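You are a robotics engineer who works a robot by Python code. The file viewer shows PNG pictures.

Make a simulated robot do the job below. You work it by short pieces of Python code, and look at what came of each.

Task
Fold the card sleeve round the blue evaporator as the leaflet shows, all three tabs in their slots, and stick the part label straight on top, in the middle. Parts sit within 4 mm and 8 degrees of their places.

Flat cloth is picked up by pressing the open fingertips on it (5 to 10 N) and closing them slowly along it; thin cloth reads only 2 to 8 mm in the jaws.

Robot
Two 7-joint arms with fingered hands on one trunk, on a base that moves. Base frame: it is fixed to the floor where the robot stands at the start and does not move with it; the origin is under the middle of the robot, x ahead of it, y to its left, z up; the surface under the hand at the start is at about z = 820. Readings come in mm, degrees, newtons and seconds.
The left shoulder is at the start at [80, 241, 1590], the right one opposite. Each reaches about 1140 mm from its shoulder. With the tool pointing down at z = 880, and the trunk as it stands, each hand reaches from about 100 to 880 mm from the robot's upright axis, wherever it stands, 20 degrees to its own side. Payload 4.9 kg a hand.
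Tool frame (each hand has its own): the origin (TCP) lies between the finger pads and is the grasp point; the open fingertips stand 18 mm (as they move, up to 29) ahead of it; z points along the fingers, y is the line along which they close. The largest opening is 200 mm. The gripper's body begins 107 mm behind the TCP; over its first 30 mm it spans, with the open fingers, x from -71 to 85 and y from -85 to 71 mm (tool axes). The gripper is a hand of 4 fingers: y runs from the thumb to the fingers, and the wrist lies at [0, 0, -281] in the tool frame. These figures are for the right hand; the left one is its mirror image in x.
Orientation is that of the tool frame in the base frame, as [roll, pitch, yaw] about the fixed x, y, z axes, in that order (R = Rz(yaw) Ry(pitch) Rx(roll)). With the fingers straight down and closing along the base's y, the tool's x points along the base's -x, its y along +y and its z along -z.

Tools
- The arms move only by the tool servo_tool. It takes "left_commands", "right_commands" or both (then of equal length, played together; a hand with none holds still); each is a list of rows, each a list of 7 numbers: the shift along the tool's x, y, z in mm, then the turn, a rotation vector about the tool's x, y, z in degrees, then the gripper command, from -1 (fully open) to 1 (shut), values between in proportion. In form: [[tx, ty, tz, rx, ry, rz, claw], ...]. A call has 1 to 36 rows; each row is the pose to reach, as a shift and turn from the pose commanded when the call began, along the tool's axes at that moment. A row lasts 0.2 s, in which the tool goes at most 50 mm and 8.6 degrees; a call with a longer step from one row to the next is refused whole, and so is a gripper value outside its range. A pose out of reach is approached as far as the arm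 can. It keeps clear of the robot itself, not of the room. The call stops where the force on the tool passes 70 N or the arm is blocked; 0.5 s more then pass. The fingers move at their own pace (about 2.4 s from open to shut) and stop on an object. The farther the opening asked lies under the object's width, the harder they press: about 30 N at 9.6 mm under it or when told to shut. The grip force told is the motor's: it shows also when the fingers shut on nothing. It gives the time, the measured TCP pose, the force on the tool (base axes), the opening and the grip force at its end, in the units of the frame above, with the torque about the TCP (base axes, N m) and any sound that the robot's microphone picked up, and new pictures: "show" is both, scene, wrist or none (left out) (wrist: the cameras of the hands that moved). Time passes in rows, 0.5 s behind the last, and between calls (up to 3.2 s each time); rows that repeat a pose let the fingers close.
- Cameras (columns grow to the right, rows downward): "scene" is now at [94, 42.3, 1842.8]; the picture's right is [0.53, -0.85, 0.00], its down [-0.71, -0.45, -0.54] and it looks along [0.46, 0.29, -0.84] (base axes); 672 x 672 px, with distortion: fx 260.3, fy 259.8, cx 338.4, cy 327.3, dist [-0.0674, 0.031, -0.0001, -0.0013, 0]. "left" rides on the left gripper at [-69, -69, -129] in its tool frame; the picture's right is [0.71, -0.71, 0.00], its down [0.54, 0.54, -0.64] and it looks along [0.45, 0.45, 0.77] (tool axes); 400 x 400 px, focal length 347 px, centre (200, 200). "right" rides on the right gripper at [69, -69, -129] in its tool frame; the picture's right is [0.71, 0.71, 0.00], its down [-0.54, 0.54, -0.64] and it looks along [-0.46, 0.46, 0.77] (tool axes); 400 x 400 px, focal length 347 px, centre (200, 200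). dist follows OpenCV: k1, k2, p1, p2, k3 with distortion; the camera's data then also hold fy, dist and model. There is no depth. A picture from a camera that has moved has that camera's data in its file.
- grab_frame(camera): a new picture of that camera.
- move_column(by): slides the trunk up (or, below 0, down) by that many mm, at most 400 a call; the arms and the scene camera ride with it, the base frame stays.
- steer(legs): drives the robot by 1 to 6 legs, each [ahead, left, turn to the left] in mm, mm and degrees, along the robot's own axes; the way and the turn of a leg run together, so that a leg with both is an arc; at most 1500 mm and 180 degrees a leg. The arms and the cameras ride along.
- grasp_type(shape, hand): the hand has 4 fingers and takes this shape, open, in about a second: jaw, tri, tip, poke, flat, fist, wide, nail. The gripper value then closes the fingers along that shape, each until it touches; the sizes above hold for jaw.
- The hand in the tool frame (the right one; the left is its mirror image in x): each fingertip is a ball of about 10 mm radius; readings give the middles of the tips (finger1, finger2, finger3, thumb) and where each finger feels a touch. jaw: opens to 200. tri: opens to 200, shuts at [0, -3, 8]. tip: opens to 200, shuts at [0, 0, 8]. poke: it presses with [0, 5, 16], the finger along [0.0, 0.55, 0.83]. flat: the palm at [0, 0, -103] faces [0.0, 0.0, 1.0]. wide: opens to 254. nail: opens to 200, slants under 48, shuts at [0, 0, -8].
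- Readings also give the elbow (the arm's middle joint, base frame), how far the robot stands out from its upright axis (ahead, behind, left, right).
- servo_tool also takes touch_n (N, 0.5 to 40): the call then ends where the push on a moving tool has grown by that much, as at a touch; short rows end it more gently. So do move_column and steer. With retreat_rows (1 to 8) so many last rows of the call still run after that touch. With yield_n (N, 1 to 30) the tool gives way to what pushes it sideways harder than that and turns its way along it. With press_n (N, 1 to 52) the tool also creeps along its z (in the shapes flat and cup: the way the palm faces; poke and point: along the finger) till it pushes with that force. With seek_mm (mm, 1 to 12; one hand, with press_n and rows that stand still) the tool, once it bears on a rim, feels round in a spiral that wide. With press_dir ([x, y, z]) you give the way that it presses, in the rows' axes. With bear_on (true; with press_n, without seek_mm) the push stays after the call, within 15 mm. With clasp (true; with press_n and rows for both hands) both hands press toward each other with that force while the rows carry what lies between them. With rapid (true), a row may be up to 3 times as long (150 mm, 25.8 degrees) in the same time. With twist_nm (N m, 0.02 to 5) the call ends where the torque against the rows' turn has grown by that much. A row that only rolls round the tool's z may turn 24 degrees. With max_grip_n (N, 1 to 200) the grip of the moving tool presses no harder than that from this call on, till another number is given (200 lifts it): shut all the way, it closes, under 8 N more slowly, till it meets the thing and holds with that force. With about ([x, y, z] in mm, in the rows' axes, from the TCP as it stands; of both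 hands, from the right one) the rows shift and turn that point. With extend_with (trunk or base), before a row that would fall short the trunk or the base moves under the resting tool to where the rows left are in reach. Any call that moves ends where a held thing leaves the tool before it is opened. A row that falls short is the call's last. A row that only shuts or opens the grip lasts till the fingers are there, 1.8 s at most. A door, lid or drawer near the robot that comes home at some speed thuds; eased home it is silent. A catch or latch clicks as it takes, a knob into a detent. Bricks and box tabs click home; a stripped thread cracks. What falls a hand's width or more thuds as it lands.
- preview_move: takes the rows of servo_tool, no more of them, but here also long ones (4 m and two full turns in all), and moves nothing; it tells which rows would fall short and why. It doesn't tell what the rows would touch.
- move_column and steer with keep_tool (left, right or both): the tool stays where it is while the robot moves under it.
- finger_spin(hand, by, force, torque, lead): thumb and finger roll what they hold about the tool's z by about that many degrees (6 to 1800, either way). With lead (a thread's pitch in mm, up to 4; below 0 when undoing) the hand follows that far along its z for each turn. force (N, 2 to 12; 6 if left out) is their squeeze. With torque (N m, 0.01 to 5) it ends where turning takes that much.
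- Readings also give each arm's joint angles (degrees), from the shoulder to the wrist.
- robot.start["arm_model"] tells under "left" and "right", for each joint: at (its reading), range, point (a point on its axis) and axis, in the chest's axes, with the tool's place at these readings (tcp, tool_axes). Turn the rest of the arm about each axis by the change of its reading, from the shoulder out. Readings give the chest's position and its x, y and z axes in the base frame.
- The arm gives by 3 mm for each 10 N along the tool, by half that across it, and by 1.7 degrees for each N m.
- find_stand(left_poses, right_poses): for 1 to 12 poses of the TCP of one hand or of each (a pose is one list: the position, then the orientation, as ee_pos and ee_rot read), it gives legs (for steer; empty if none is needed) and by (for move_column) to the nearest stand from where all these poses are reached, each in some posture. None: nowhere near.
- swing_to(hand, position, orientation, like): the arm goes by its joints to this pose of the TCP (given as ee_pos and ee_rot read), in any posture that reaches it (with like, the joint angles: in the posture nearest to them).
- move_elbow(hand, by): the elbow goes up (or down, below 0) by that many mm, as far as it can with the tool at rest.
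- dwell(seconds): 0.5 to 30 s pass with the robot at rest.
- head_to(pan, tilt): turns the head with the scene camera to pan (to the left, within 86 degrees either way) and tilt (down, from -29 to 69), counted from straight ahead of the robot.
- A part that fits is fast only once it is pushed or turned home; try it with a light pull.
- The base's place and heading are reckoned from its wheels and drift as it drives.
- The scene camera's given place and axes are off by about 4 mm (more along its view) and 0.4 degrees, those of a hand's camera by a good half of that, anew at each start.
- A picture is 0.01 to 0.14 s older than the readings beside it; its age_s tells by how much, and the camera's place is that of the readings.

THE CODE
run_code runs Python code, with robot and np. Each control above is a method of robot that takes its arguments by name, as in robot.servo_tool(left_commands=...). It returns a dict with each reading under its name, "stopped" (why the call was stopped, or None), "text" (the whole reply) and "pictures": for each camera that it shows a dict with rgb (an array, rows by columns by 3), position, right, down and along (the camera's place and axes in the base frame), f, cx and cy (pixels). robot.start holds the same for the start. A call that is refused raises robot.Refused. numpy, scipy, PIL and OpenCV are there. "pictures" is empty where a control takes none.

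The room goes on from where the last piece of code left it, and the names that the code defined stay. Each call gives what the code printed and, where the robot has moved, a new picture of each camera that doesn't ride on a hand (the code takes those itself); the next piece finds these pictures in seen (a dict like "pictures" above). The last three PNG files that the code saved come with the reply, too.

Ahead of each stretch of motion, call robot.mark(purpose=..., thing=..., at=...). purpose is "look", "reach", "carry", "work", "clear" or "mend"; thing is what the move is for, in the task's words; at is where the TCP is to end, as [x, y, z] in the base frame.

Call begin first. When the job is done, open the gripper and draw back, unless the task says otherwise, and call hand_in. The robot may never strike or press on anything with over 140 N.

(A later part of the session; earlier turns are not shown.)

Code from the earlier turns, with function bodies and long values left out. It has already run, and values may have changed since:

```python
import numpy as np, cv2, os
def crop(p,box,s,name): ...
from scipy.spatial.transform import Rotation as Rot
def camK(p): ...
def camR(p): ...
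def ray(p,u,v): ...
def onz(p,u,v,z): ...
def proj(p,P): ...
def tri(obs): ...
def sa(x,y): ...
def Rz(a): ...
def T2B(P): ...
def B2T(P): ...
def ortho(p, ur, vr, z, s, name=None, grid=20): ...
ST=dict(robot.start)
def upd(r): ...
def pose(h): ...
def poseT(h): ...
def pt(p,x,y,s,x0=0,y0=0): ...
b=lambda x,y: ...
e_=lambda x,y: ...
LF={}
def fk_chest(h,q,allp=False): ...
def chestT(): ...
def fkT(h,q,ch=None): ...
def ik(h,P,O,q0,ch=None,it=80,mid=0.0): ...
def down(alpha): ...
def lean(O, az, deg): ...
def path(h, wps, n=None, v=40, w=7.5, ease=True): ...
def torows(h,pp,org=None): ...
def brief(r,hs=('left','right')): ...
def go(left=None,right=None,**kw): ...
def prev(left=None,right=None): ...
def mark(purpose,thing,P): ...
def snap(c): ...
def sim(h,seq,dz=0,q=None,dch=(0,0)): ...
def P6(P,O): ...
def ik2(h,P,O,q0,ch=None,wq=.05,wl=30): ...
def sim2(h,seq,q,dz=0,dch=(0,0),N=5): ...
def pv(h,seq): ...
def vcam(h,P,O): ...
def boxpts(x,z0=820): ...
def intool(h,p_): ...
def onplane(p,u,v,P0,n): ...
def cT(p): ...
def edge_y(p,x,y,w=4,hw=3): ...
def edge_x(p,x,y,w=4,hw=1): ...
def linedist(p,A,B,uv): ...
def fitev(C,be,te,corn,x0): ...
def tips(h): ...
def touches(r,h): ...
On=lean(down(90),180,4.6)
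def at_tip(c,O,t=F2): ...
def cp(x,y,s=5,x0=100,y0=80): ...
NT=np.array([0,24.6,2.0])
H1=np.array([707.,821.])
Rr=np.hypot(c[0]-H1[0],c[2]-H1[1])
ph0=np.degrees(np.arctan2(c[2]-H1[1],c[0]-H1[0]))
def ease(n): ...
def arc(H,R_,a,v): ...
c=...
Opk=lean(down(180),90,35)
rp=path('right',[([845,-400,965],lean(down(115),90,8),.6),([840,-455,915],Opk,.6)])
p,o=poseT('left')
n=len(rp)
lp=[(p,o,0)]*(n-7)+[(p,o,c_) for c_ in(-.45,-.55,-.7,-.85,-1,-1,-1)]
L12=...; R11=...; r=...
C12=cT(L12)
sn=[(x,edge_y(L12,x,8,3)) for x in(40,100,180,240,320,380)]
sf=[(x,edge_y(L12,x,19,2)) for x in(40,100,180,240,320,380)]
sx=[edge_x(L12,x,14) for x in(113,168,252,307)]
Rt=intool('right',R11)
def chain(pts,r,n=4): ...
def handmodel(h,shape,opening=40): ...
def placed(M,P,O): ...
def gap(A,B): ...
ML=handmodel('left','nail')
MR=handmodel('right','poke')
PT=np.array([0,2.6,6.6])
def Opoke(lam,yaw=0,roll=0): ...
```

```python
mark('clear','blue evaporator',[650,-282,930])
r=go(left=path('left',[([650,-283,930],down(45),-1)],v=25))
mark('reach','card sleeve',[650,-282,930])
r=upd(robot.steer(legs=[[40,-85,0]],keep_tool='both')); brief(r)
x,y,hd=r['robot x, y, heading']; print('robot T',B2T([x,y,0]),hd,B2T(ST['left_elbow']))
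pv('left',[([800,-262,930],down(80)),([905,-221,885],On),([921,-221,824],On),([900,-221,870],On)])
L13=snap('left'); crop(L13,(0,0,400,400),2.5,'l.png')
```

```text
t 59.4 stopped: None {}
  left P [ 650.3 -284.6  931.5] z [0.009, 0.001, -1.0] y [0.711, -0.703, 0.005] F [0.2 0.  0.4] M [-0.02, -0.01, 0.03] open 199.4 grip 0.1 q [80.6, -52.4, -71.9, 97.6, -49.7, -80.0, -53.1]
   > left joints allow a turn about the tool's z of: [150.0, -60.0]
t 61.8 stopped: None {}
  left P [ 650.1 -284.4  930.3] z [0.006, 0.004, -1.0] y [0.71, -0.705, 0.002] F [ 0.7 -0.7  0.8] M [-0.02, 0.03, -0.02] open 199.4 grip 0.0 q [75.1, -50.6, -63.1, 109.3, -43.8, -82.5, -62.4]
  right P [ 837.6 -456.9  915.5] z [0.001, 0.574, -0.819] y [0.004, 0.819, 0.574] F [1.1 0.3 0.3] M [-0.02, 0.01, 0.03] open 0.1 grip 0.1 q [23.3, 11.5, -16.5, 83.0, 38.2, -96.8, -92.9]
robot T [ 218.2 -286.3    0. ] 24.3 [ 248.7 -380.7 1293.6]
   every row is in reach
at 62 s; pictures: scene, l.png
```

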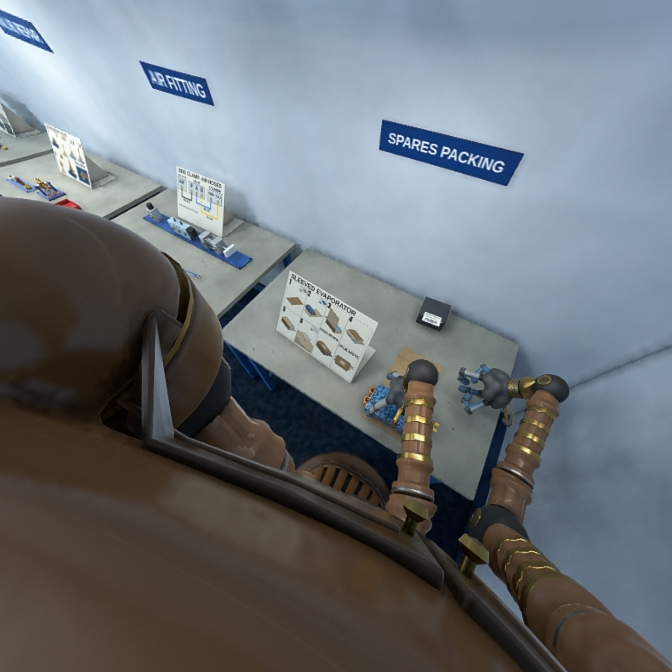

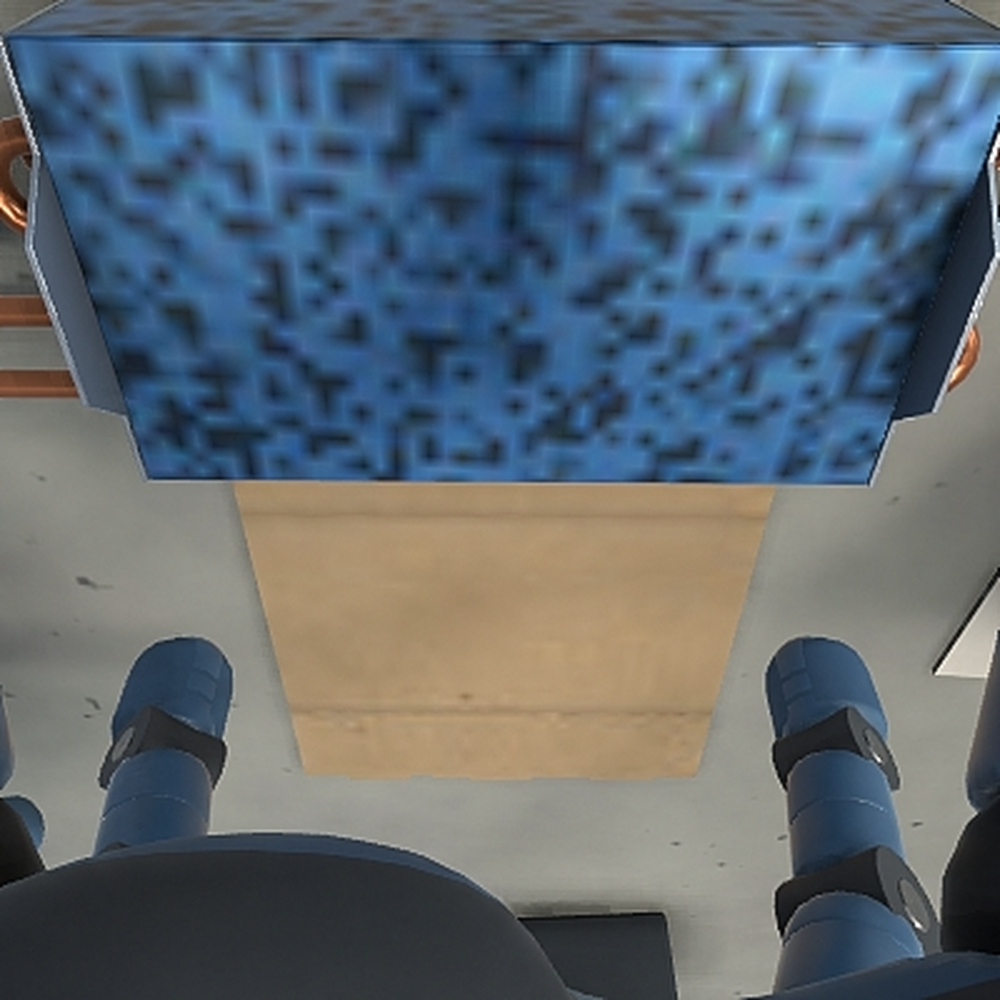

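```python
C13=cT(L13)
q=lambda x,y,s=2.5:(x/s-.5,y/s-.5)
print('card',[onz(C13,*q(x,y),821) for x,y in[(242,513),(767,516),(292,711),(710,713),(306,775),(694,777)]])
print('evap',[onz(C13,*q(x,y),871) for x,y in[(11,38),(148,479),(869,484)]])
print('stand',onz(C13,*q(934,673),821))
R12=snap('right'); D12=cT(R12); crop(R12,(0,0,400,400),2.5,'r.png')
lp=path('left',[([790,-262,930],down(80),-1),([880,-240,910],lean(down(90),180,3),-1),([912,-221,890],On,-1)],v=35)
r=prev(left=lp)
MJ=handmodel('left','jaw',200); B=placed(MR,*poseT('right')); print(min(gap(placed(MJ,P,O),B)[0] for P,O,_ in lp))
if 'every row' in r['text']:
    mark('reach','card sleeve',[915,-221,824])
    r=go(left=lp); print(B2T(ST['left_elbow']))
    L14=snap('left'); crop(L14,(0,0,400,400),2.5,'l.png')
```

```text
card [array([ 757.8, -377.1,  821. ]), array([ 758.9, -186.2,  821. ]), array([ 876.7, -377.1,  821. ]), array([ 878.2, -187.9,  821. ]), array([ 928.7, -378.1,  821. ]), array([ 930.5, -187.4,  821. ])]
evap [array([ 591.2, -379.3,  871. ]), array([ 701.5, -381.3,  871. ]), array([ 702.9, -180.8,  871. ])]
stand [849.4 -95.4 821. ]
11 rows: every row is in reach
left fingertips at the last pose, as now bent (base frame): [[967.0, 66.0, 883.0], [1023.0, 211.0, 874.0], [879.0, 266.0, 882.0], [823.0, 122.0, 891.0]]
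59.6
t 67.2 stopped: None {}
  left P [ 912.2 -222.4  889.8] z [-0.08, -0.003, -0.997] y [0.997, -0.004, -0.08] F [0.6 0.6 0.7] M [0.02, -0.02, 0.02] open 199.4 grip 0.0 q [11.5, 34.5, -50.9, 62.5, 28.5, -89.9, 31.5]
   > left joints allow a turn about the tool's z of: [220.0, -150.0]
[ 570.3  -20.7 1234.3]
at 67 s; pictures: scene, r.png, l.png
```

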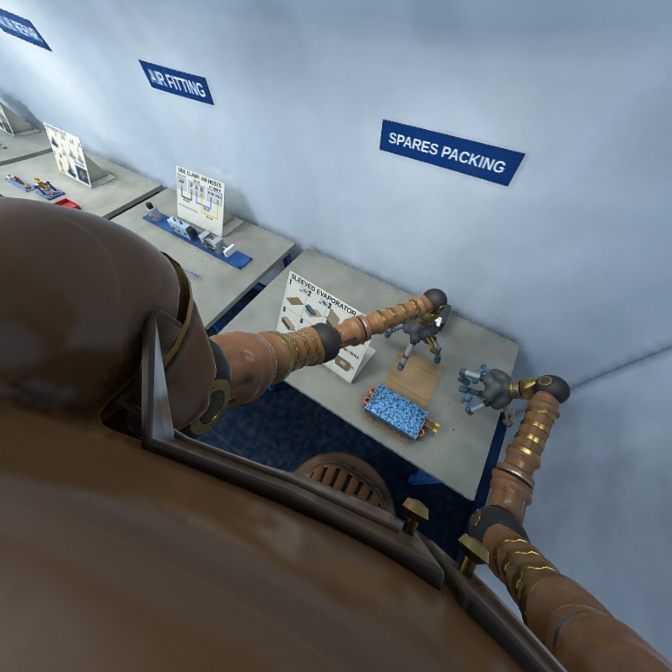

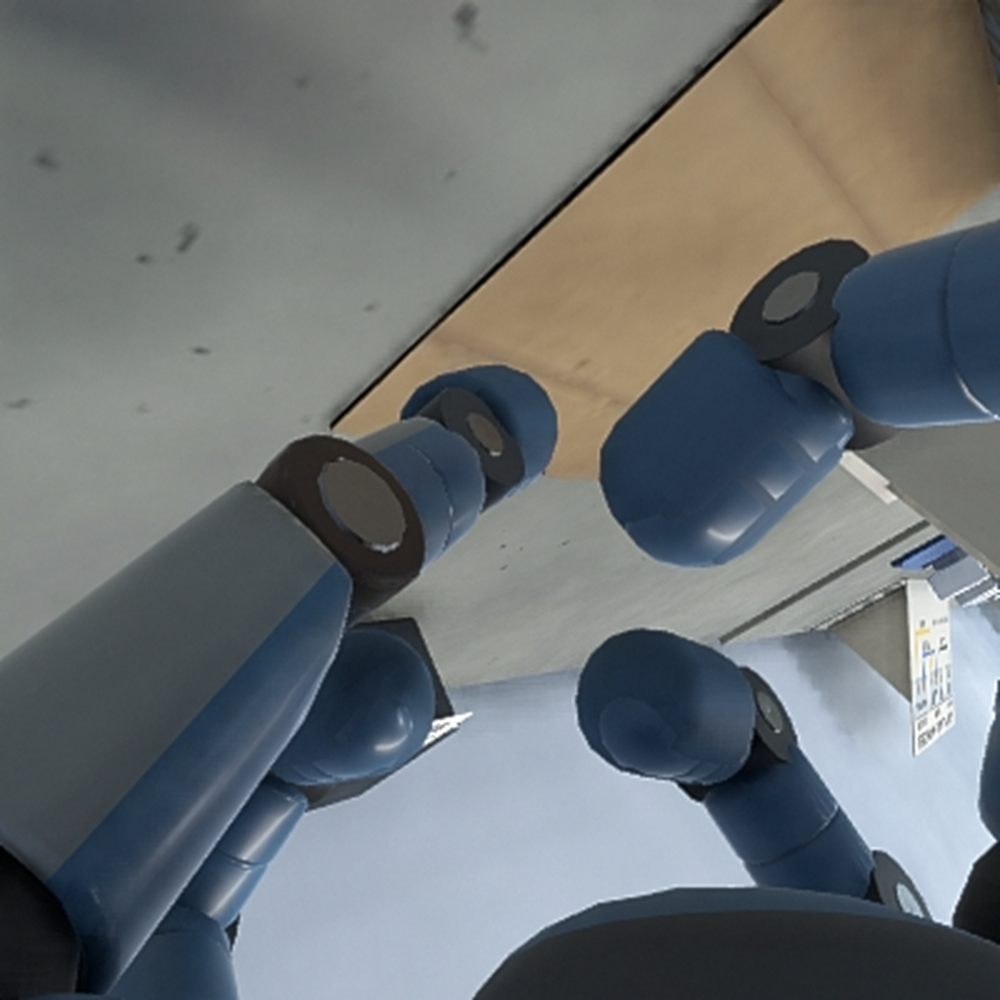

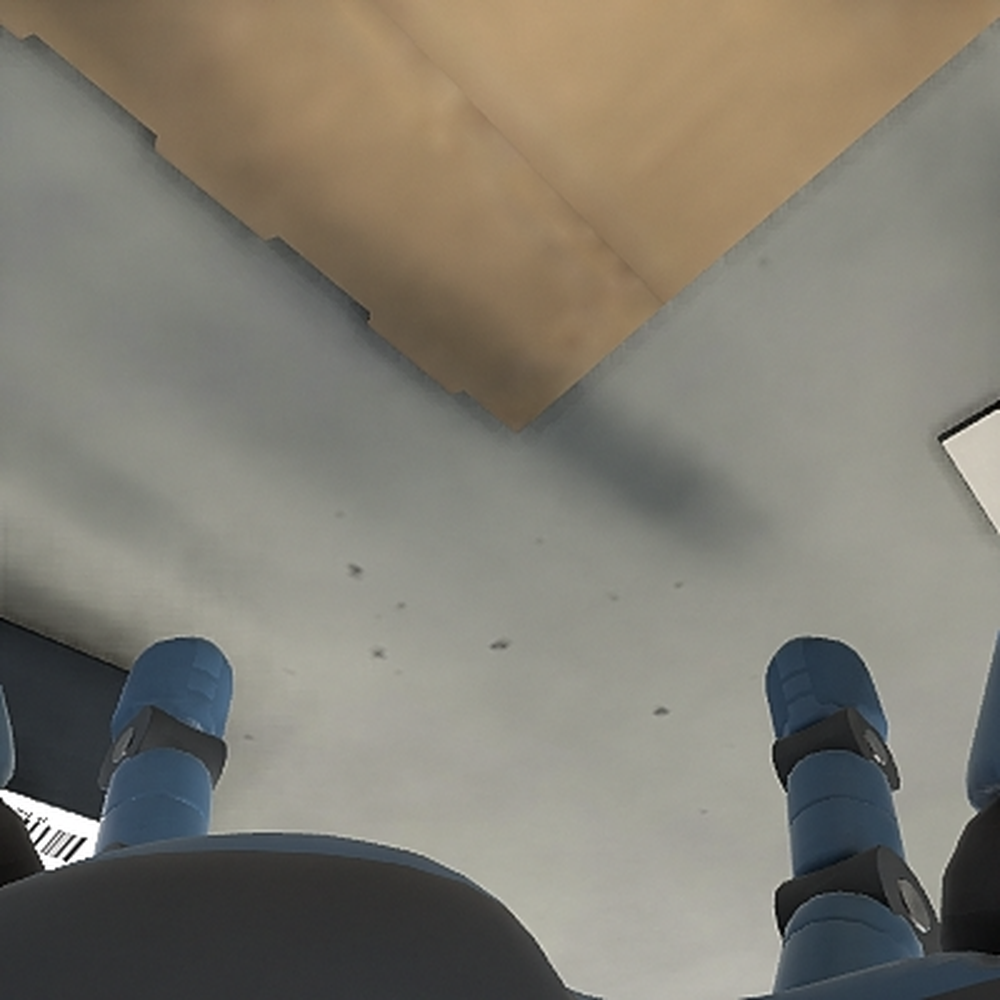

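```python
C14=cT(L14)
for z in(821,823): print(z,[onz(C14,*q(x,y),z)[:2] for x,y in[(518,432),(467,391),(456,393),(369,323),(277,237),(665,303)]])
print('right edge by right cam',[onz(D12,*q(x,y),822.5)[:2] for x,y in[(336,428),(436,333),(735,47)]])
def segd(A,B,P):
    t=np.clip((P-A)@(B-A)/((B-A)@(B-A)),0,1); return np.linalg.norm(A+t*(B-A)-P)
def leafgap(q_):
    _,_,pts,_=fkT('left',q_); TRc=LF['TR']+[-3,-2,0]
    return min(segd(pts[3],pts[5],TRc+(LF['TL']-LF['TR'])*s) for s in np.linspace(0,1,40))
q1,e=ik('left',np.array([918,-221,824.]),On,ST['left_joint angles']); print(q1,e,leafgap(q1),leafgap(ST['left_joint angles']))
r=upd(robot.grasp_type(shape='nail',hand='left'))
lp=path('left',[([920,-221,846],On,.6)],n=9); lp=[(P,O,.6) for P,O,_ in lp]
Ok=Opoke(38,-25); Pw=np.array([835,-398,846.])-Ok@PT
rp=path('right',[(Pw,Ok,1)],n=9); rp=[(P,O,.6) for P,O,_ in rp]
r=prev(left=lp,right=rp); print(gap(placed(ML,*lp[-1][:2]),placed(MR,*rp[-1][:2])))
if 'every row' in r['text']:
    r=go(left=lp,right=rp,show='wrist'); print(leafgap(ST['left_joint angles']),ST['left_fingertips'],ST['right_fingertips'])
    L15=r['pictures']['left']; R13=r['pictures']['right']
    crop(L15,(0,0,400,400),2.5,'l.png'); crop(R13,(0,0,400,400),2.5,'r.png')
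```

```text
821 [array([ 931.6, -188.7]), array([ 931.9, -207.9]), array([ 934.3, -209.6]), array([ 934.6, -239.3]), array([ 932.4, -268.9]), array([ 879.3, -188.8])]
823 [array([ 930.8, -189.7]), array([ 931.1, -208.7]), array([ 933.5, -210.4]), array([ 933.8, -239.8]), array([ 931.7, -269.1]), array([ 879.1, -189.8])]
right edge by right cam [array([ 935.7, -374.5]), array([ 882.3, -374.9]), array([ 763.6, -376.3])]
[  5.7  37.1 -49.8  46.7  30.9 -78.6  28.5] 0.01997744112053687 84.01524967310496 108.57011643067669
9 rows: every row is in reach
left fingertips at the last pose, as now bent (base frame): [[990.0, 39.0, 859.0], [1030.0, 216.0, 831.0], [872.0, 304.0, 859.0], [830.0, 126.0, 848.0]]
right fingertips at the last pose, as now bent (base frame): [[890.0, -54.0, 879.0], [924.0, -29.0, 900.0], [958.0, -56.0, 879.0], [924.0, -27.0, 842.0]]
(np.float64(60.3), [862.0, -290.0, 986.0], [845.0, -377.0, 956.0])
t 71.1 stopped: None {}
  left P [ 919.3 -220.1  846.7] z [-0.082, -0.0, -0.997] y [0.997, 0.005, -0.082] F [ 0.7  0.8 -0.3] M [-0.01, 0.0, 0.01] open 44.1 grip 4.1 q [7.6, 36.1, -49.6, 52.3, 29.5, -82.7, 29.8]
  right P [ 831.5 -403.   851.2] z [0.255, 0.557, -0.79] y [0.329, 0.718, 0.613] F [-0.9  0.   0.4] M [-0.01, -0.01, 0.0] open 0.1 grip 0.0 q [20.1, 1.0, -16.0, 85.1, 36.8, -74.0, -75.6]
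   > left joints allow a turn about the tool's z of: [210.0, -150.0]
   > right joints allow a turn about the tool's z of: [240.0, -90.0]
91.62931797886296 [[-147.5, 0.2, -14.2], [-0.5, 29.4, -7.7], [143.9, 0.2, -11.2], [-0.1, -32.4, -6.3]] [[33.9, 0.2, -37.8], [-0.4, 34.0, -39.2], [-34.4, 0.2, -38.5], [-0.4, -0.7, 8.4]]
at 71 s; pictures: scene, l.png, r.png
```

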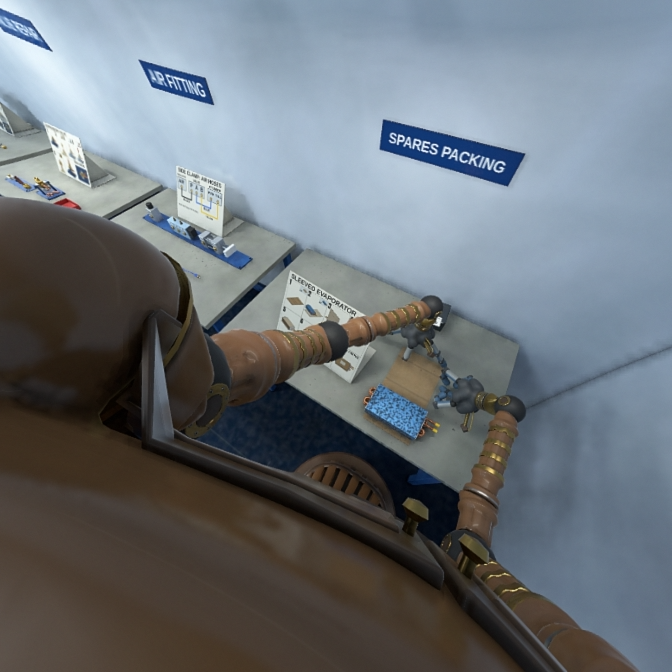

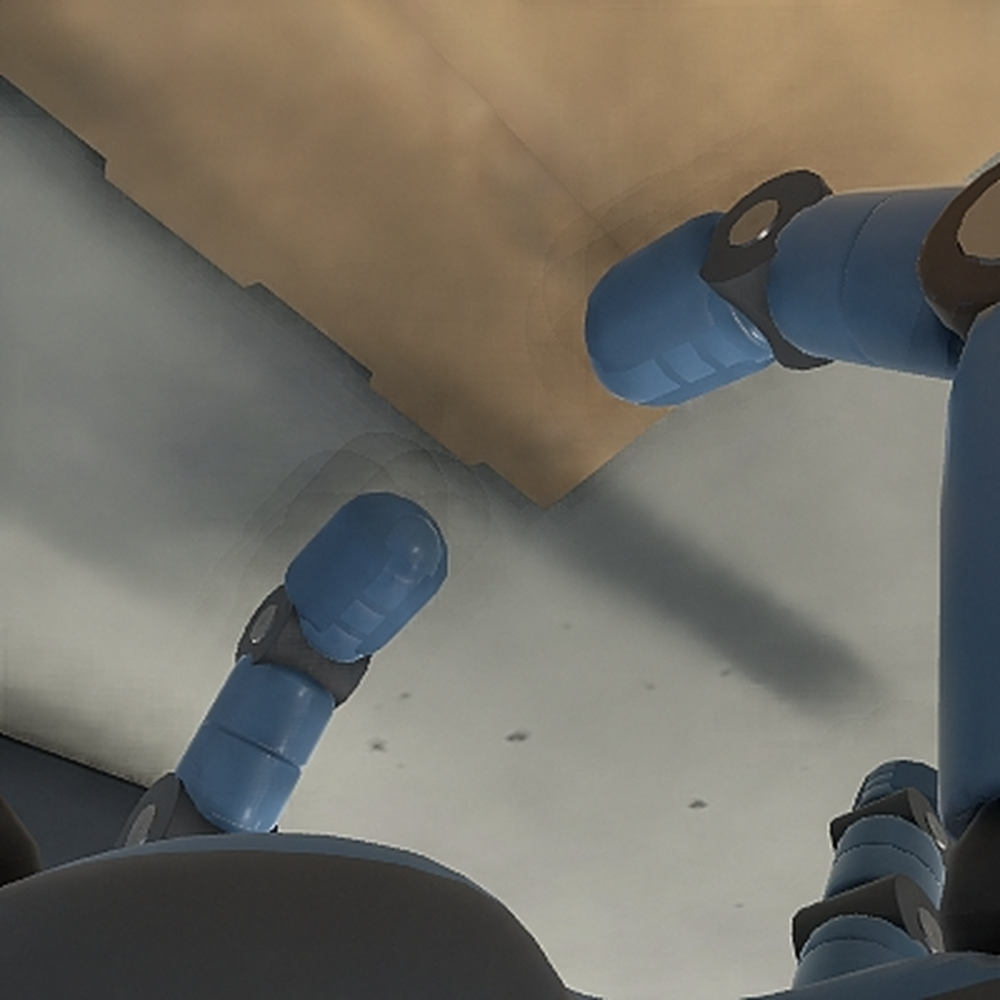

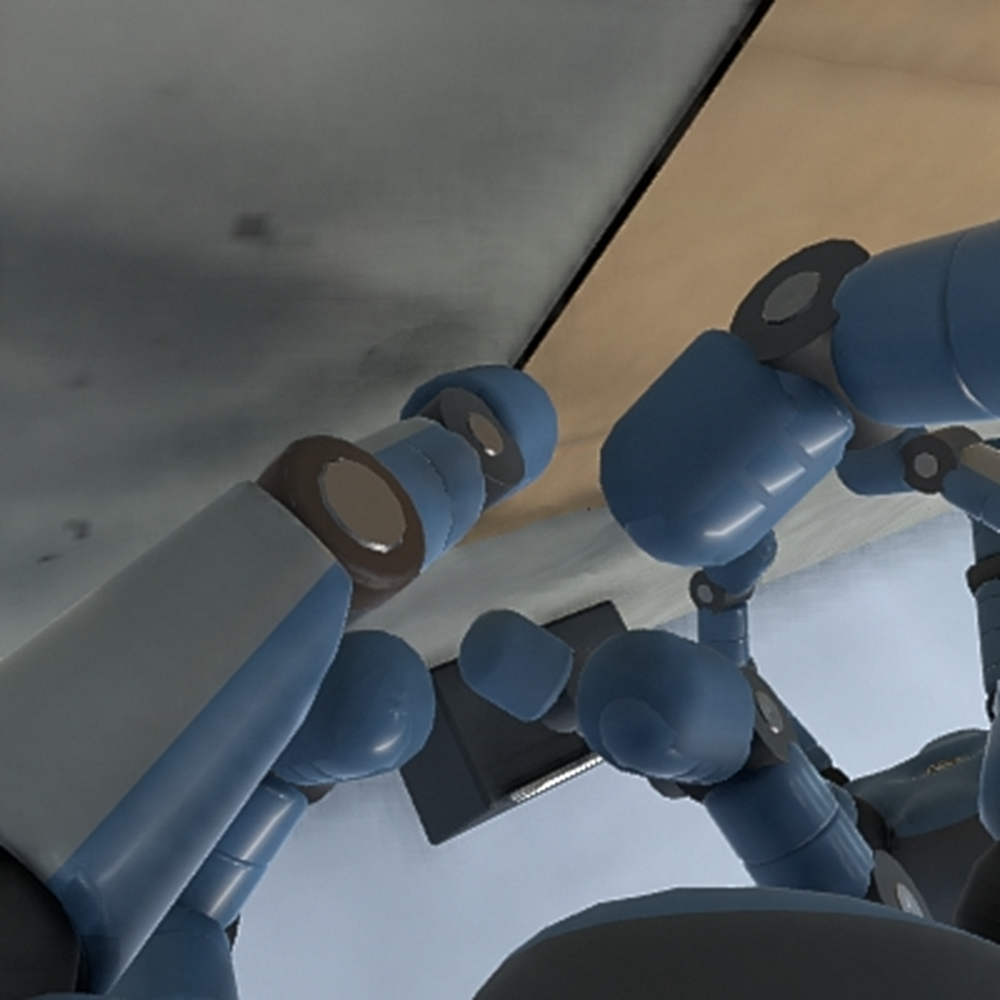

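```python
C15=cT(L15); D13=cT(R13); tl=tips('left'); tr=tips('right'); print(tl[1],tr[3])
print('pred f2',proj(C15,tl[1])*2.5+1.25,'thumb',proj(C15,tl[3])*2.5+1.25,'seen about (397,543),(640,345)')
print(onz(C15,*q(397,543),tl[1][2]),onz(C15,*q(641,346),tl[3][2]))
for z in(821,823): print(z,[onz(C15,*q(x,y),z)[:2] for x,y in[(546,511),(484,462),(471,464),(369,383),(258,283)]])
print('right edge',[onz(D13,*q(x,y),822.5)[:2] for x,y in[(525,368),(650,187),(742,50)]],[onz(D13,*q(x,y),819.5)[:2] for x,y in[(512,366),(640,180),(731,44)]])
print(proj(D13,tr[3])*2.5+1.25)
```

```text
[ 949.2 -220.4  852. ] [ 833.8 -399.   844.1]
pred f2 [[389.  564.6]] thumb [[635.4 368.8]] seen about (397,543),(640,345)
[ 944.  -222.9  852. ] [ 884.2 -222.9  855.6]
821 [array([ 933.3, -187.9]), array([ 933.4, -208.2]), array([ 935.7, -210. ]), array([ 935.5, -239.6]), array([ 933.4, -268.8])]
823 [array([ 932.4, -189.2]), array([ 932.5, -209.2]), array([ 934.8, -210.9]), array([ 934.6, -240.2]), array([ 932.5, -269.1])]
right edge [array([ 845.7, -375. ]), array([ 793., -375.]), array([ 765.5, -375.6])] [array([ 848.7, -375.5]), array([ 794.1, -374.7]), array([ 766.6, -374.9])]
[[503.  431.5]]
at 71 s; pictures: none, as the robot has not moved
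```

```python
PT=np.array([-.4,-.7,8.4]); MR=handmodel('right','poke')
p,o=poseT('left'); tgt=at_tip([951.5,-223,0],On)
lp=[(np.array([p[0]+(tgt[0]-p[0])*min(1,i/3),p[1]+(tgt[1]-p[1])*min(1,i/3),z]),On,.6) for i,z in enumerate((843,838.5,834,830.5,828,826.5,825,823.8,822.6,821.4,820.2),1)]
rp=path('right',[(np.array([835,-390,833.])-Ok@PT,Ok,.6)],n=5)
r=go(left=lp,right=rp,show='wrist',touch_n=3); print(tips('left'),touches(r,'left'),tips('right')[3])
L16=r['pictures']['left']; crop(L16,(60,60,300,300),5,'l.png')
```

```text
t 74.0 stopped: stopped in row 11 (left hand): the force on the tool changed by as much as was asked; the commanded pose now lies on the row's line, as far along as the tool got {}
  left P [ 925.4 -224.3  823.5] z [-0.078, -0.001, -0.997] y [0.997, -0.004, -0.078] F [-0.9 -0.   2.4] M [0.01, -0.05, -0.03] open 40.1 grip 0.0 q [3.9, 38.0, -48.5, 44.5, 30.9, -77.8, 28.1]
  right P [ 833.4 -392.7  838.5] z [0.265, 0.56, -0.785] y [0.333, 0.711, 0.62] F [-0.  -0.1 -1.1] M [-0.02, -0.06, -0.02] open 0.1 grip 0.2 q [19.4, 1.1, -16.5, 83.2, 37.3, -71.3, -75.6]
   > left_touch: [-, [0.2, 30.4, 0.8], -, -]
   > left joints allow a turn about the tool's z of: [210.0, -150.0]
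   > right joints allow a turn about the tool's z of: [240.0, -90.0]
   > stopped in row 11 (left hand): the force on the tool changed by as much as was asked; the commanded pose now lies on the row's line, as far along as the tool got
[[ 925.5 -371.   837.4]
 [ 955.3 -224.9  828.9]
 [ 927.4  -79.3  836.8]
 [ 896.2 -225.2  833.7]] [None, (array([ 0.2, 30.4,  0.8]), array([ 955.6, -224.2,  820.3])), None, None] [ 835.7 -388.7  831.5]
at 74 s; pictures: scene, l.png
```

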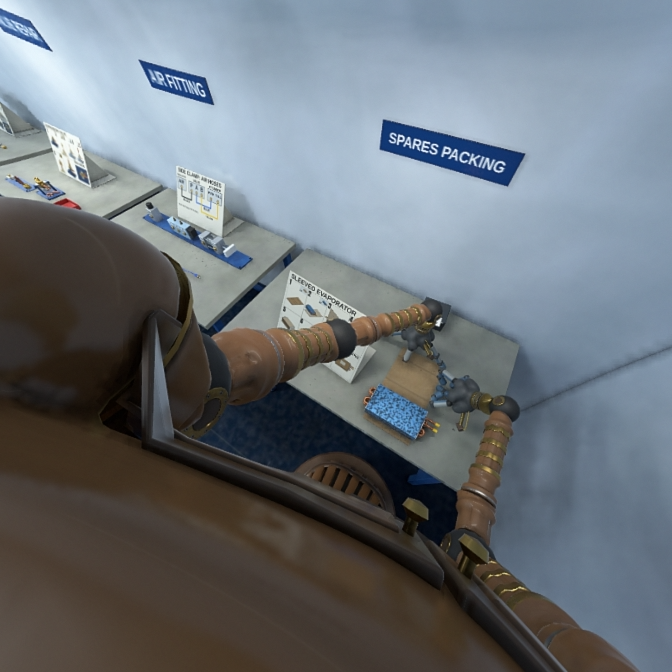

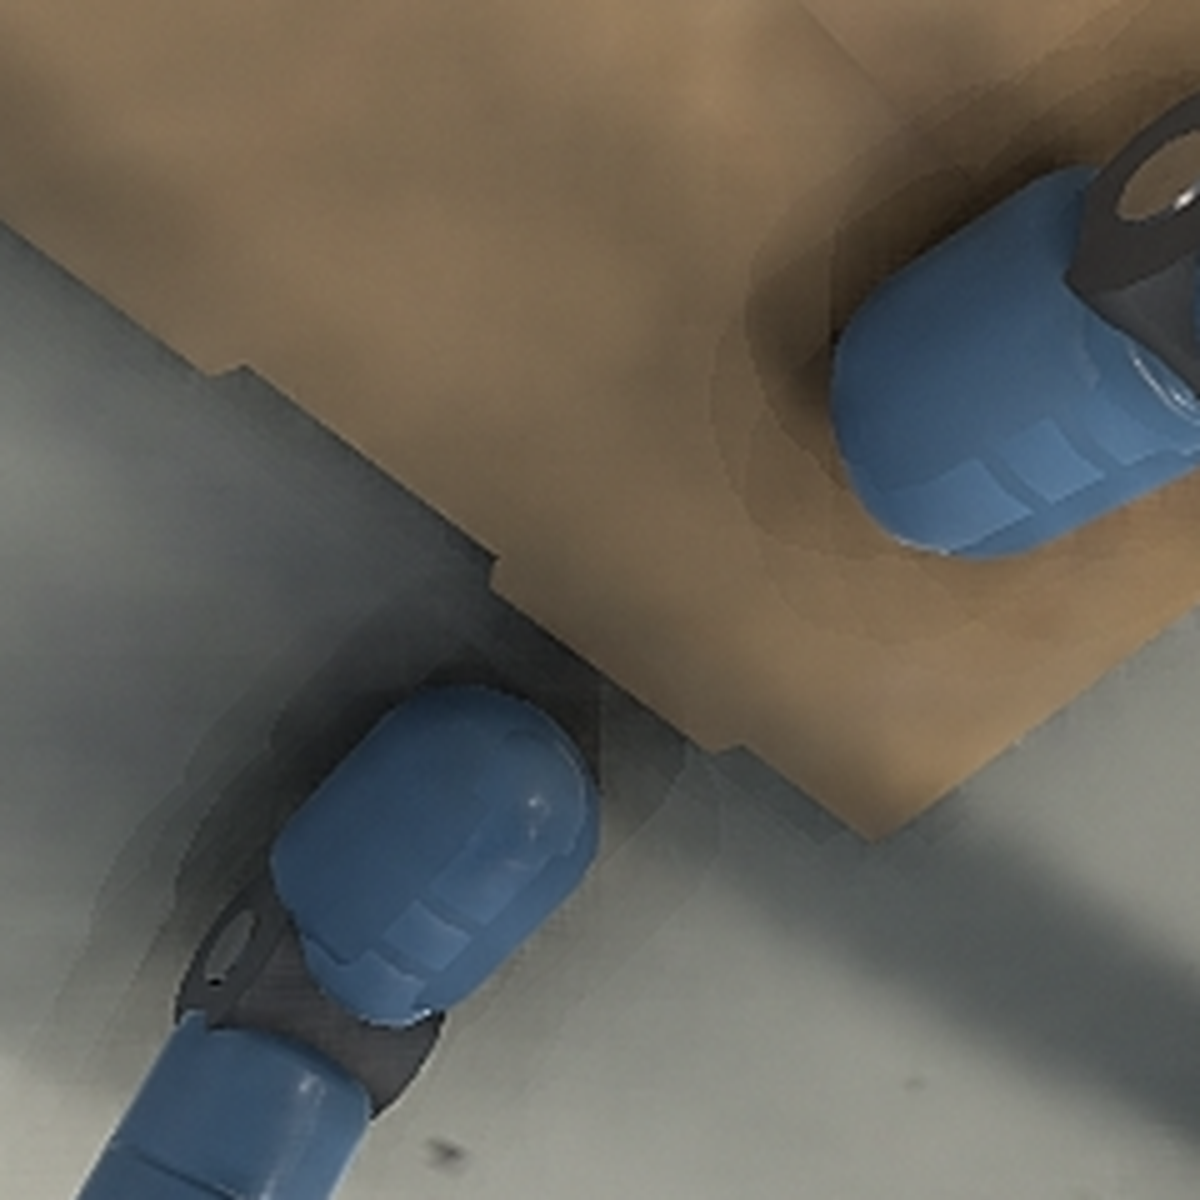

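```python
p,o=poseT('left'); mark('work','card sleeve',p+[-28,0,45])
lp=[(p+[-d,0,.1],o,.6) for d in(2.5,6,9.5,12,14,15.5,17)]
r=go(left=lp,show='wrist'); print(ST['left_fingertips'],touches(r,'left'))
L17=r['pictures']['left']; crop(L17,(60,60,300,300),4,'a.png')
t_=touches(r,'left')
if t_ and t_[1] is not None and t_[1][0][1]<ST['left_fingertips'][1][1]-3:
    p,o=poseT('left')
    lp=[(p+[-a_-b_**2/456,0,b_],o,.6) for a_,b_ in((1,.3),(2,2),(3,5),(4,10),(5,16),(6,22),(7,28),(8,34),(8.8,39),(9.5,43),(10,45))]
    r=go(left=lp,show='wrist'); print(ST['left_fingertips'],touches(r,'left'))
    L18=r['pictures']['left']; crop(L18,(60,60,300,300),4,'l.png')
    R14=snap('right'); crop(R14,(0,0,400,400),2.5,'r.png')
```

```text
t 75.8 stopped: None {}
  left P [ 905.4 -221.8  824.8] z [-0.077, -0.002, -0.997] y [0.997, -0.002, -0.077] F [2.  0.3 1.6] M [0.01, -0.05, 0.01] open 39.5 grip 0.0 q [6.9, 34.8, -49.4, 50.9, 28.6, -80.4, 29.4]
   > left_touch: [-, [-0.2, 26.5, 1.1], -, -]
   > left joints allow a turn about the tool's z of: [210.0, -150.0]
[[-146.7, -0.4, -13.7], [0.3, 29.6, -7.5], [145.0, 0.5, -13.6], [-1.0, -29.9, -7.9]] [None, (array([-0.2, 26.5,  1.1]), array([ 931.7, -222.1,  821.7])), None, None]
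t 78.5 stopped: None {}
  left P [ 891.7 -223.   869.8] z [-0.082, -0.003, -0.997] y [0.997, -0.006, -0.082] F [2.2 0.3 0.9] M [0.02, -0.01, 0.03] open 39.5 grip 0.0 q [11.5, 31.5, -49.9, 63.4, 26.0, -89.1, 31.1]
   > left_touch: [-, [-5.7, 23.5, 2.0], -, -]
   > left joints allow a turn about the tool's z of: [220.0, -150.0]
[[-146.7, -0.4, -13.7], [-0.1, 29.2, -8.2], [145.0, 0.5, -13.6], [-1.0, -29.9, -7.9]] [None, (array([-5.7, 23.5,  2. ]), array([ 914.9, -228.8,  865.9])), None, None]
at 78 s; pictures: scene, a.png, l.png, r.png
```

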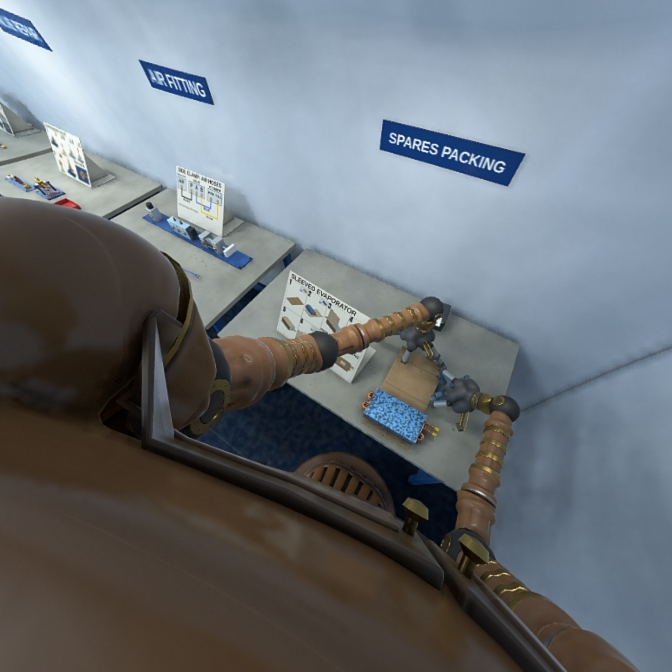

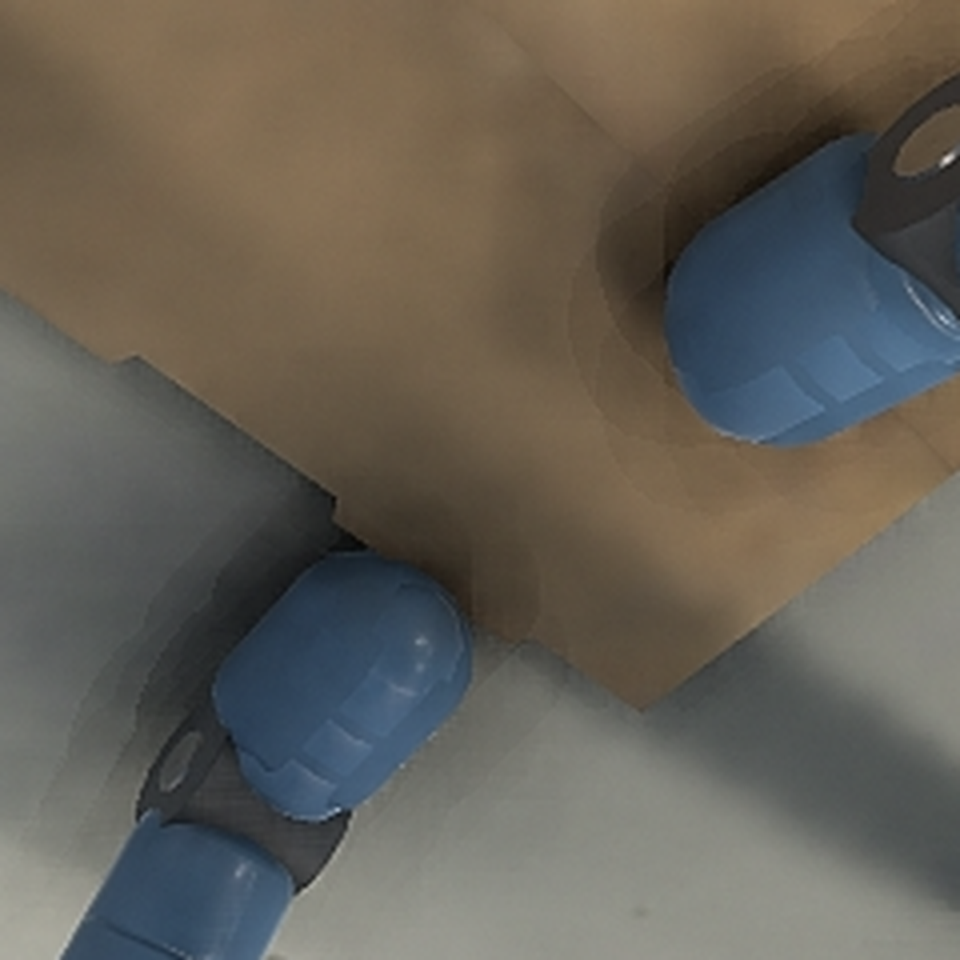

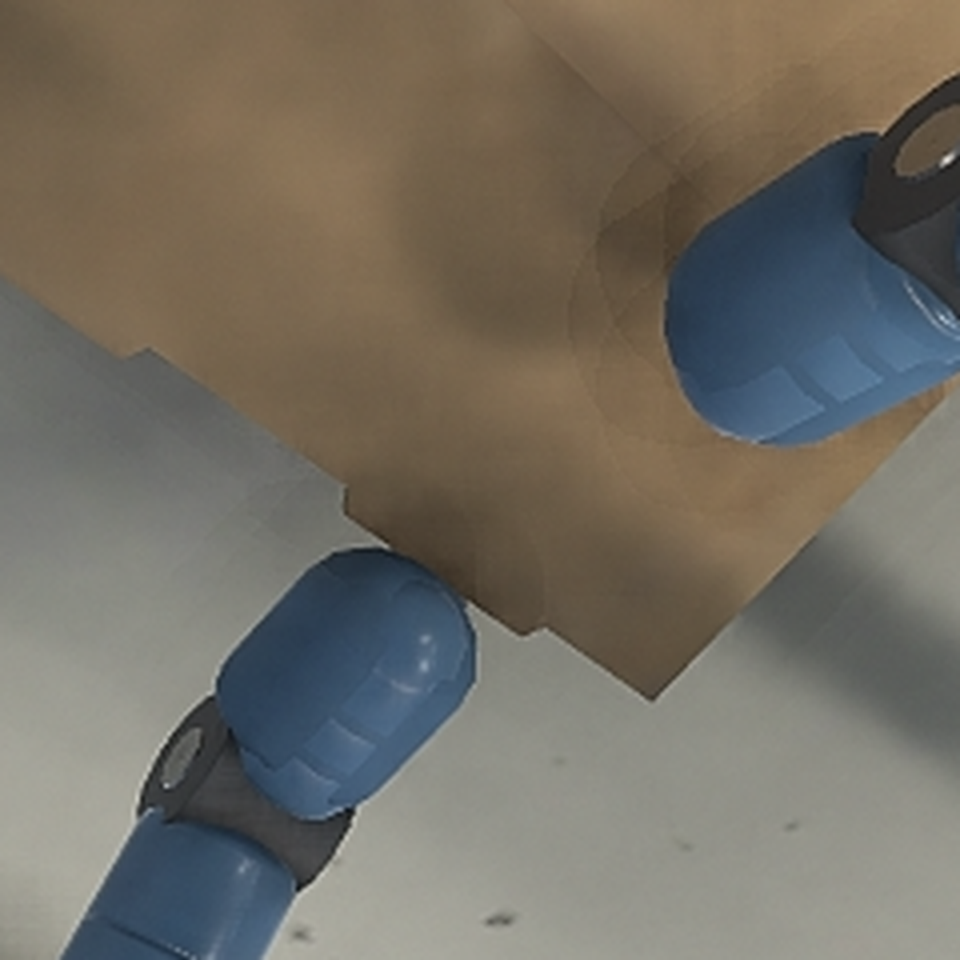

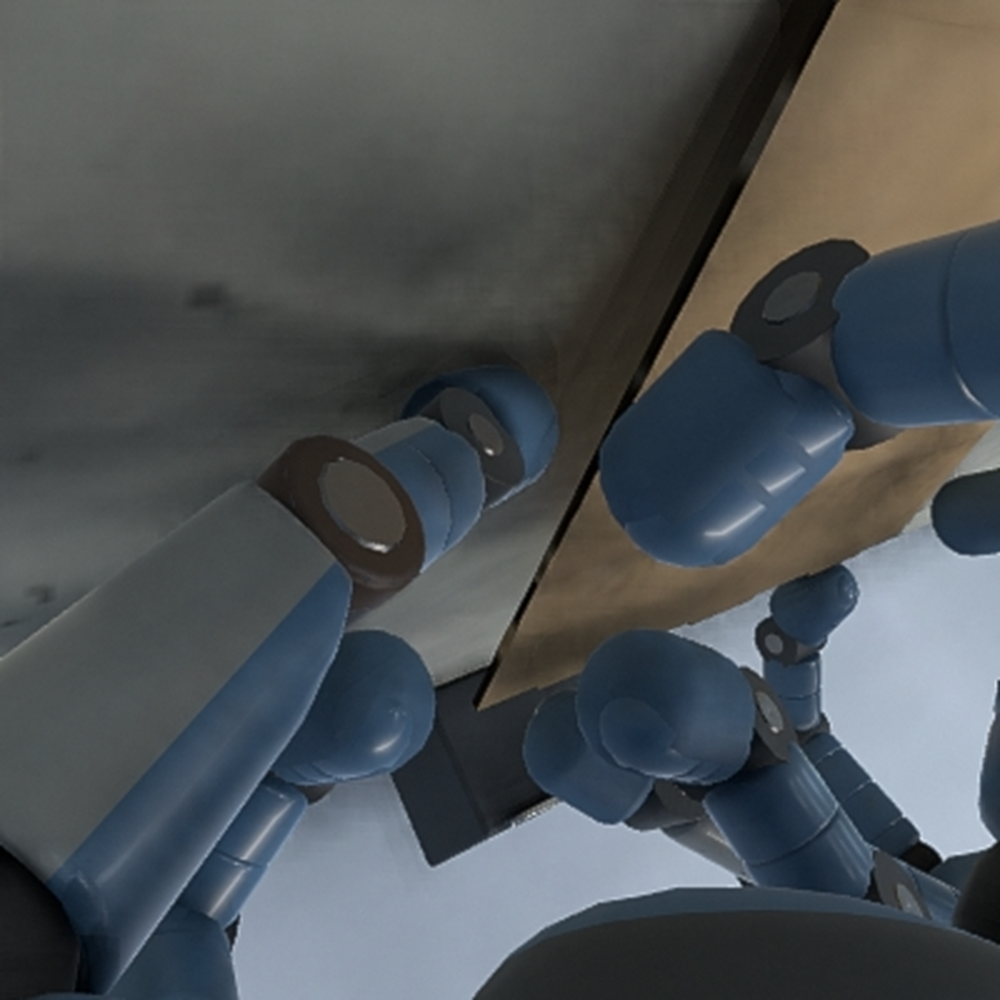

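```python
D14=cT(R14); cN=np.array([914.9,865.9]); Hh=np.array([914.9-np.sqrt(231**2-45**2),821.]); phi=np.arctan2(*(cN-Hh)[::-1]); print(Hh,np.degrees(phi))
nrm=np.array([-np.sin(phi),0,np.cos(phi)]); P0=np.array([Hh[0],0,822.7])
print([onplane(D14,*q(x,y),P0,nrm) for x,y in[(478,709),(560,548),(690,305),(833,5)]])
S3=snap('scene'); ortho(S3,(500,960),(-520,-100),822,2.4,'a.png',20)
def cardboxes(H,angs,vc=-280.5):
    out=[(np.array([H[0]-68,vc,821.5]),np.eye(3),np.array([68,96,1.5]))]; p_=np.array([H[0],vc,821.5]); a=0
    for L_,da in zip((55.4,119.8,55),angs):
        a+=np.radians(da); d=np.array([np.cos(a),0,np.sin(a)]); Rm=np.array([d,[0,1,0],np.cross(d,[0,1,0])]).T
        out.append((p_+d*L_/2,Rm,np.array([L_/2,96,1.5]))); p_=p_+d*L_
    return out
def evboxes(H,vc=-280.5):
    u=H[0]-59
    return [(np.array([u,vc,848]),np.eye(3),np.array([55,101,25])),(np.array([u,vc-100,878]),np.eye(3),np.array([35,1.5,7])),(np.array([u,vc+100,878]),np.eye(3),np.array([35,1.5,7])),
            (np.array([u,vc,848]),np.eye(3),np.array([45,120,16])),(np.array([u+25,vc-130,860]),np.eye(3),np.array([19,30,6])),(np.array([885,-40,810]),np.eye(3),np.array([360,605,10]))]
def boxgap(A,boxes):
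    res=[]
    for c,Rm,hs in boxes:
        x=np.abs((A[:,:3]-c)@Rm)-hs; d=np.linalg.norm(np.maximum(x,0),axis=1)+np.minimum(x.max(1),0)-A[:,3]; res.append(d)
    return np.min(res,0)
def pokemodel(h):
    sx=1 if h=='right' else -1
    M=chain([[0,-.7,8.4],[0,-16,-16]],10.3,4)+chain([[0,-16,-16],[0,-35,-50],[0,-56,-115]],13.5)
    for d in([1,0],[-1,0],[0,1]): M+=chain([[d[0]*r_,d[1]*r_,z_] for r_,z_ in((34,-38),(60,-32),(92,-56),(56,-118))],13)
    M+=[[0,0,-140,55],[0,0,-200,30],[0,0,-240,35],[0,0,-281,45],[69*sx,-69,-135,20],[45*sx,-45,-150,14],[35*sx,35,-135,38],[35*sx,-35,-145,32]]
    for x,y in((45,0),(-45,0),(0,45),(0,-45)): M.append([x,y,-135,32])
    return np.array(M,float)
MR=pokemodel('right')
p,o=poseT('right'); A=placed(MR,p+[0,32,0],o); g=boxgap(A,cardboxes(Hh,(np.degrees(phi),0,0))); print(g[:5],g[5:].min(),gap(A,placed(ML,*poseT('left'))))
```

```text
[688.3 821. ] 11.209013608889139
[array([ 917.5, -375.8,  868.1]), array([ 848.7, -380.7,  854.5]), array([ 788.8, -383.5,  842.6]), array([ 746.6, -388.5,  834.3])]
[ 7.   3.1 -0.8 -3.2 -6.4] 1.8412122951078231 (np.float64(17.2), [879.0, -404.0, 864.0], [892.0, -368.0, 881.0])
at 78 s; pictures: a.png
```

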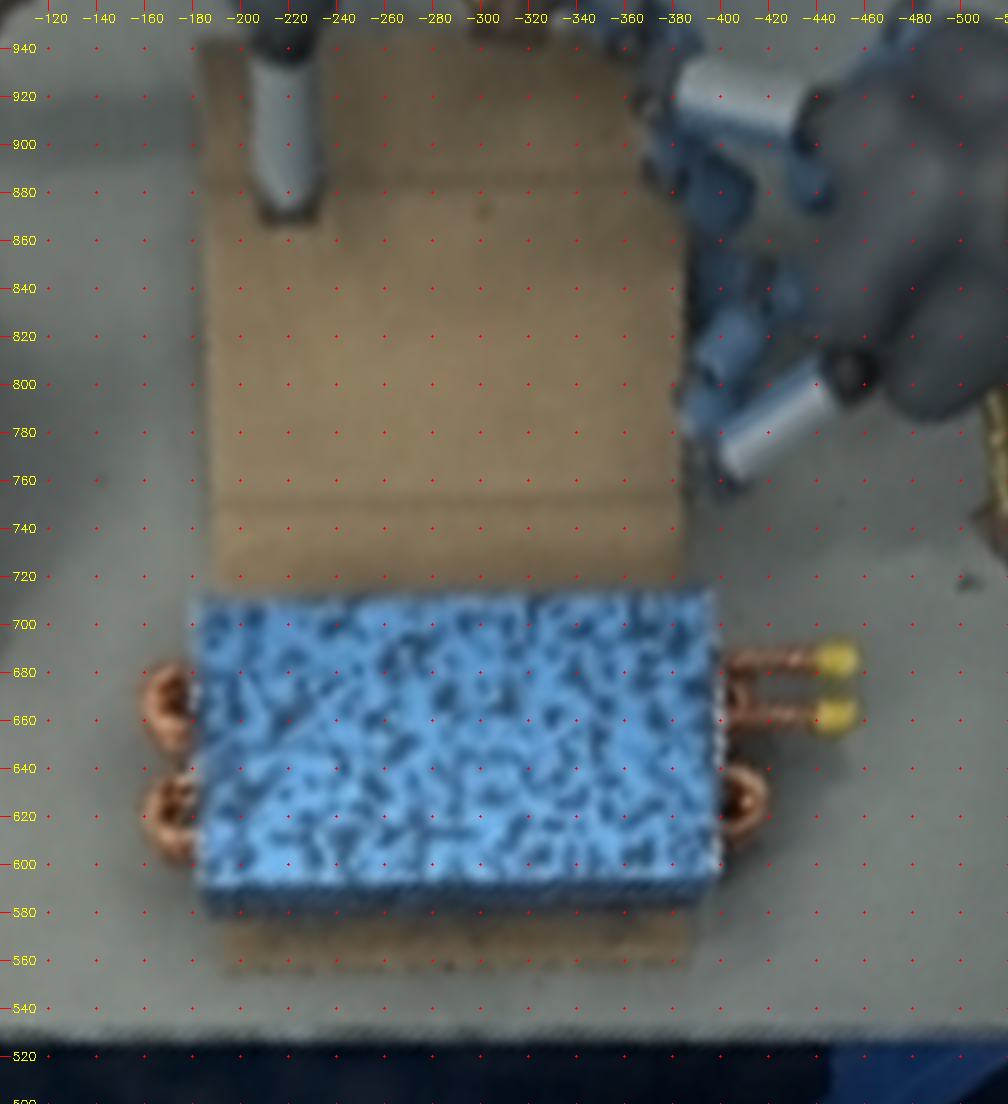

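```python
p,o=poseT('right'); pl,ol=poseT('left')
mark('work','card sleeve',p+[0,27,0])
rp=[(p+[0,27*s,0],o,.6) for s in ease(6)]; rp+=[rp[-1]]+[(p+[0,27,d],o,.6) for d in(1,2,3,3)]
lp=[(pl,ol,.6)]*7+[(pl+d,ol,.6) for d in np.array([[3,0,0],[8,0,3],[10,0,12],[8,0,25]])]
r=go(left=lp,right=rp,show='wrist'); print(touches(r,'right'),touches(r,'left'),tips('right')[3])
L19=r['pictures']['left']; R15=r['pictures']['right']
crop(L19,(0,0,400,400),2,'l.png'); crop(R15,(0,0,400,400),2.5,'r.png')
```

```text
t 81.2 stopped: None {}
  left P [ 900.7 -222.5  895.2] z [-0.08, -0.003, -0.997] y [0.997, -0.004, -0.08] F [-0.6 -0.3 -0.7] M [-0.01, 0.03, 0.0] open 40.0 grip 0.0 q [11.5, 32.4, -49.1, 65.5, 26.3, -92.0, 31.4]
  right P [ 833.6 -366.   841.8] z [0.265, 0.56, -0.785] y [0.333, 0.711, 0.62] F [-0.1  0.1 -1.5] M [0.01, -0.02, 0.02] open 0.1 grip 0.1 q [17.5, 1.0, -17.9, 83.7, 36.6, -69.7, -72.5]
   > right_touch: [-, -, -, [3.8, 0.6, -11.7]]
   > left joints allow a turn about the tool's z of: [220.0, -150.0]
   > right joints allow a turn about the tool's z of: [240.0, -100.0]
[None, None, None, (array([  3.8,   0.6, -11.7]), array([ 827.3, -370.5,  851.3]))] None [ 836.5 -359.9  840.4]
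at 81 s; pictures: scene, l.png, r.png
```

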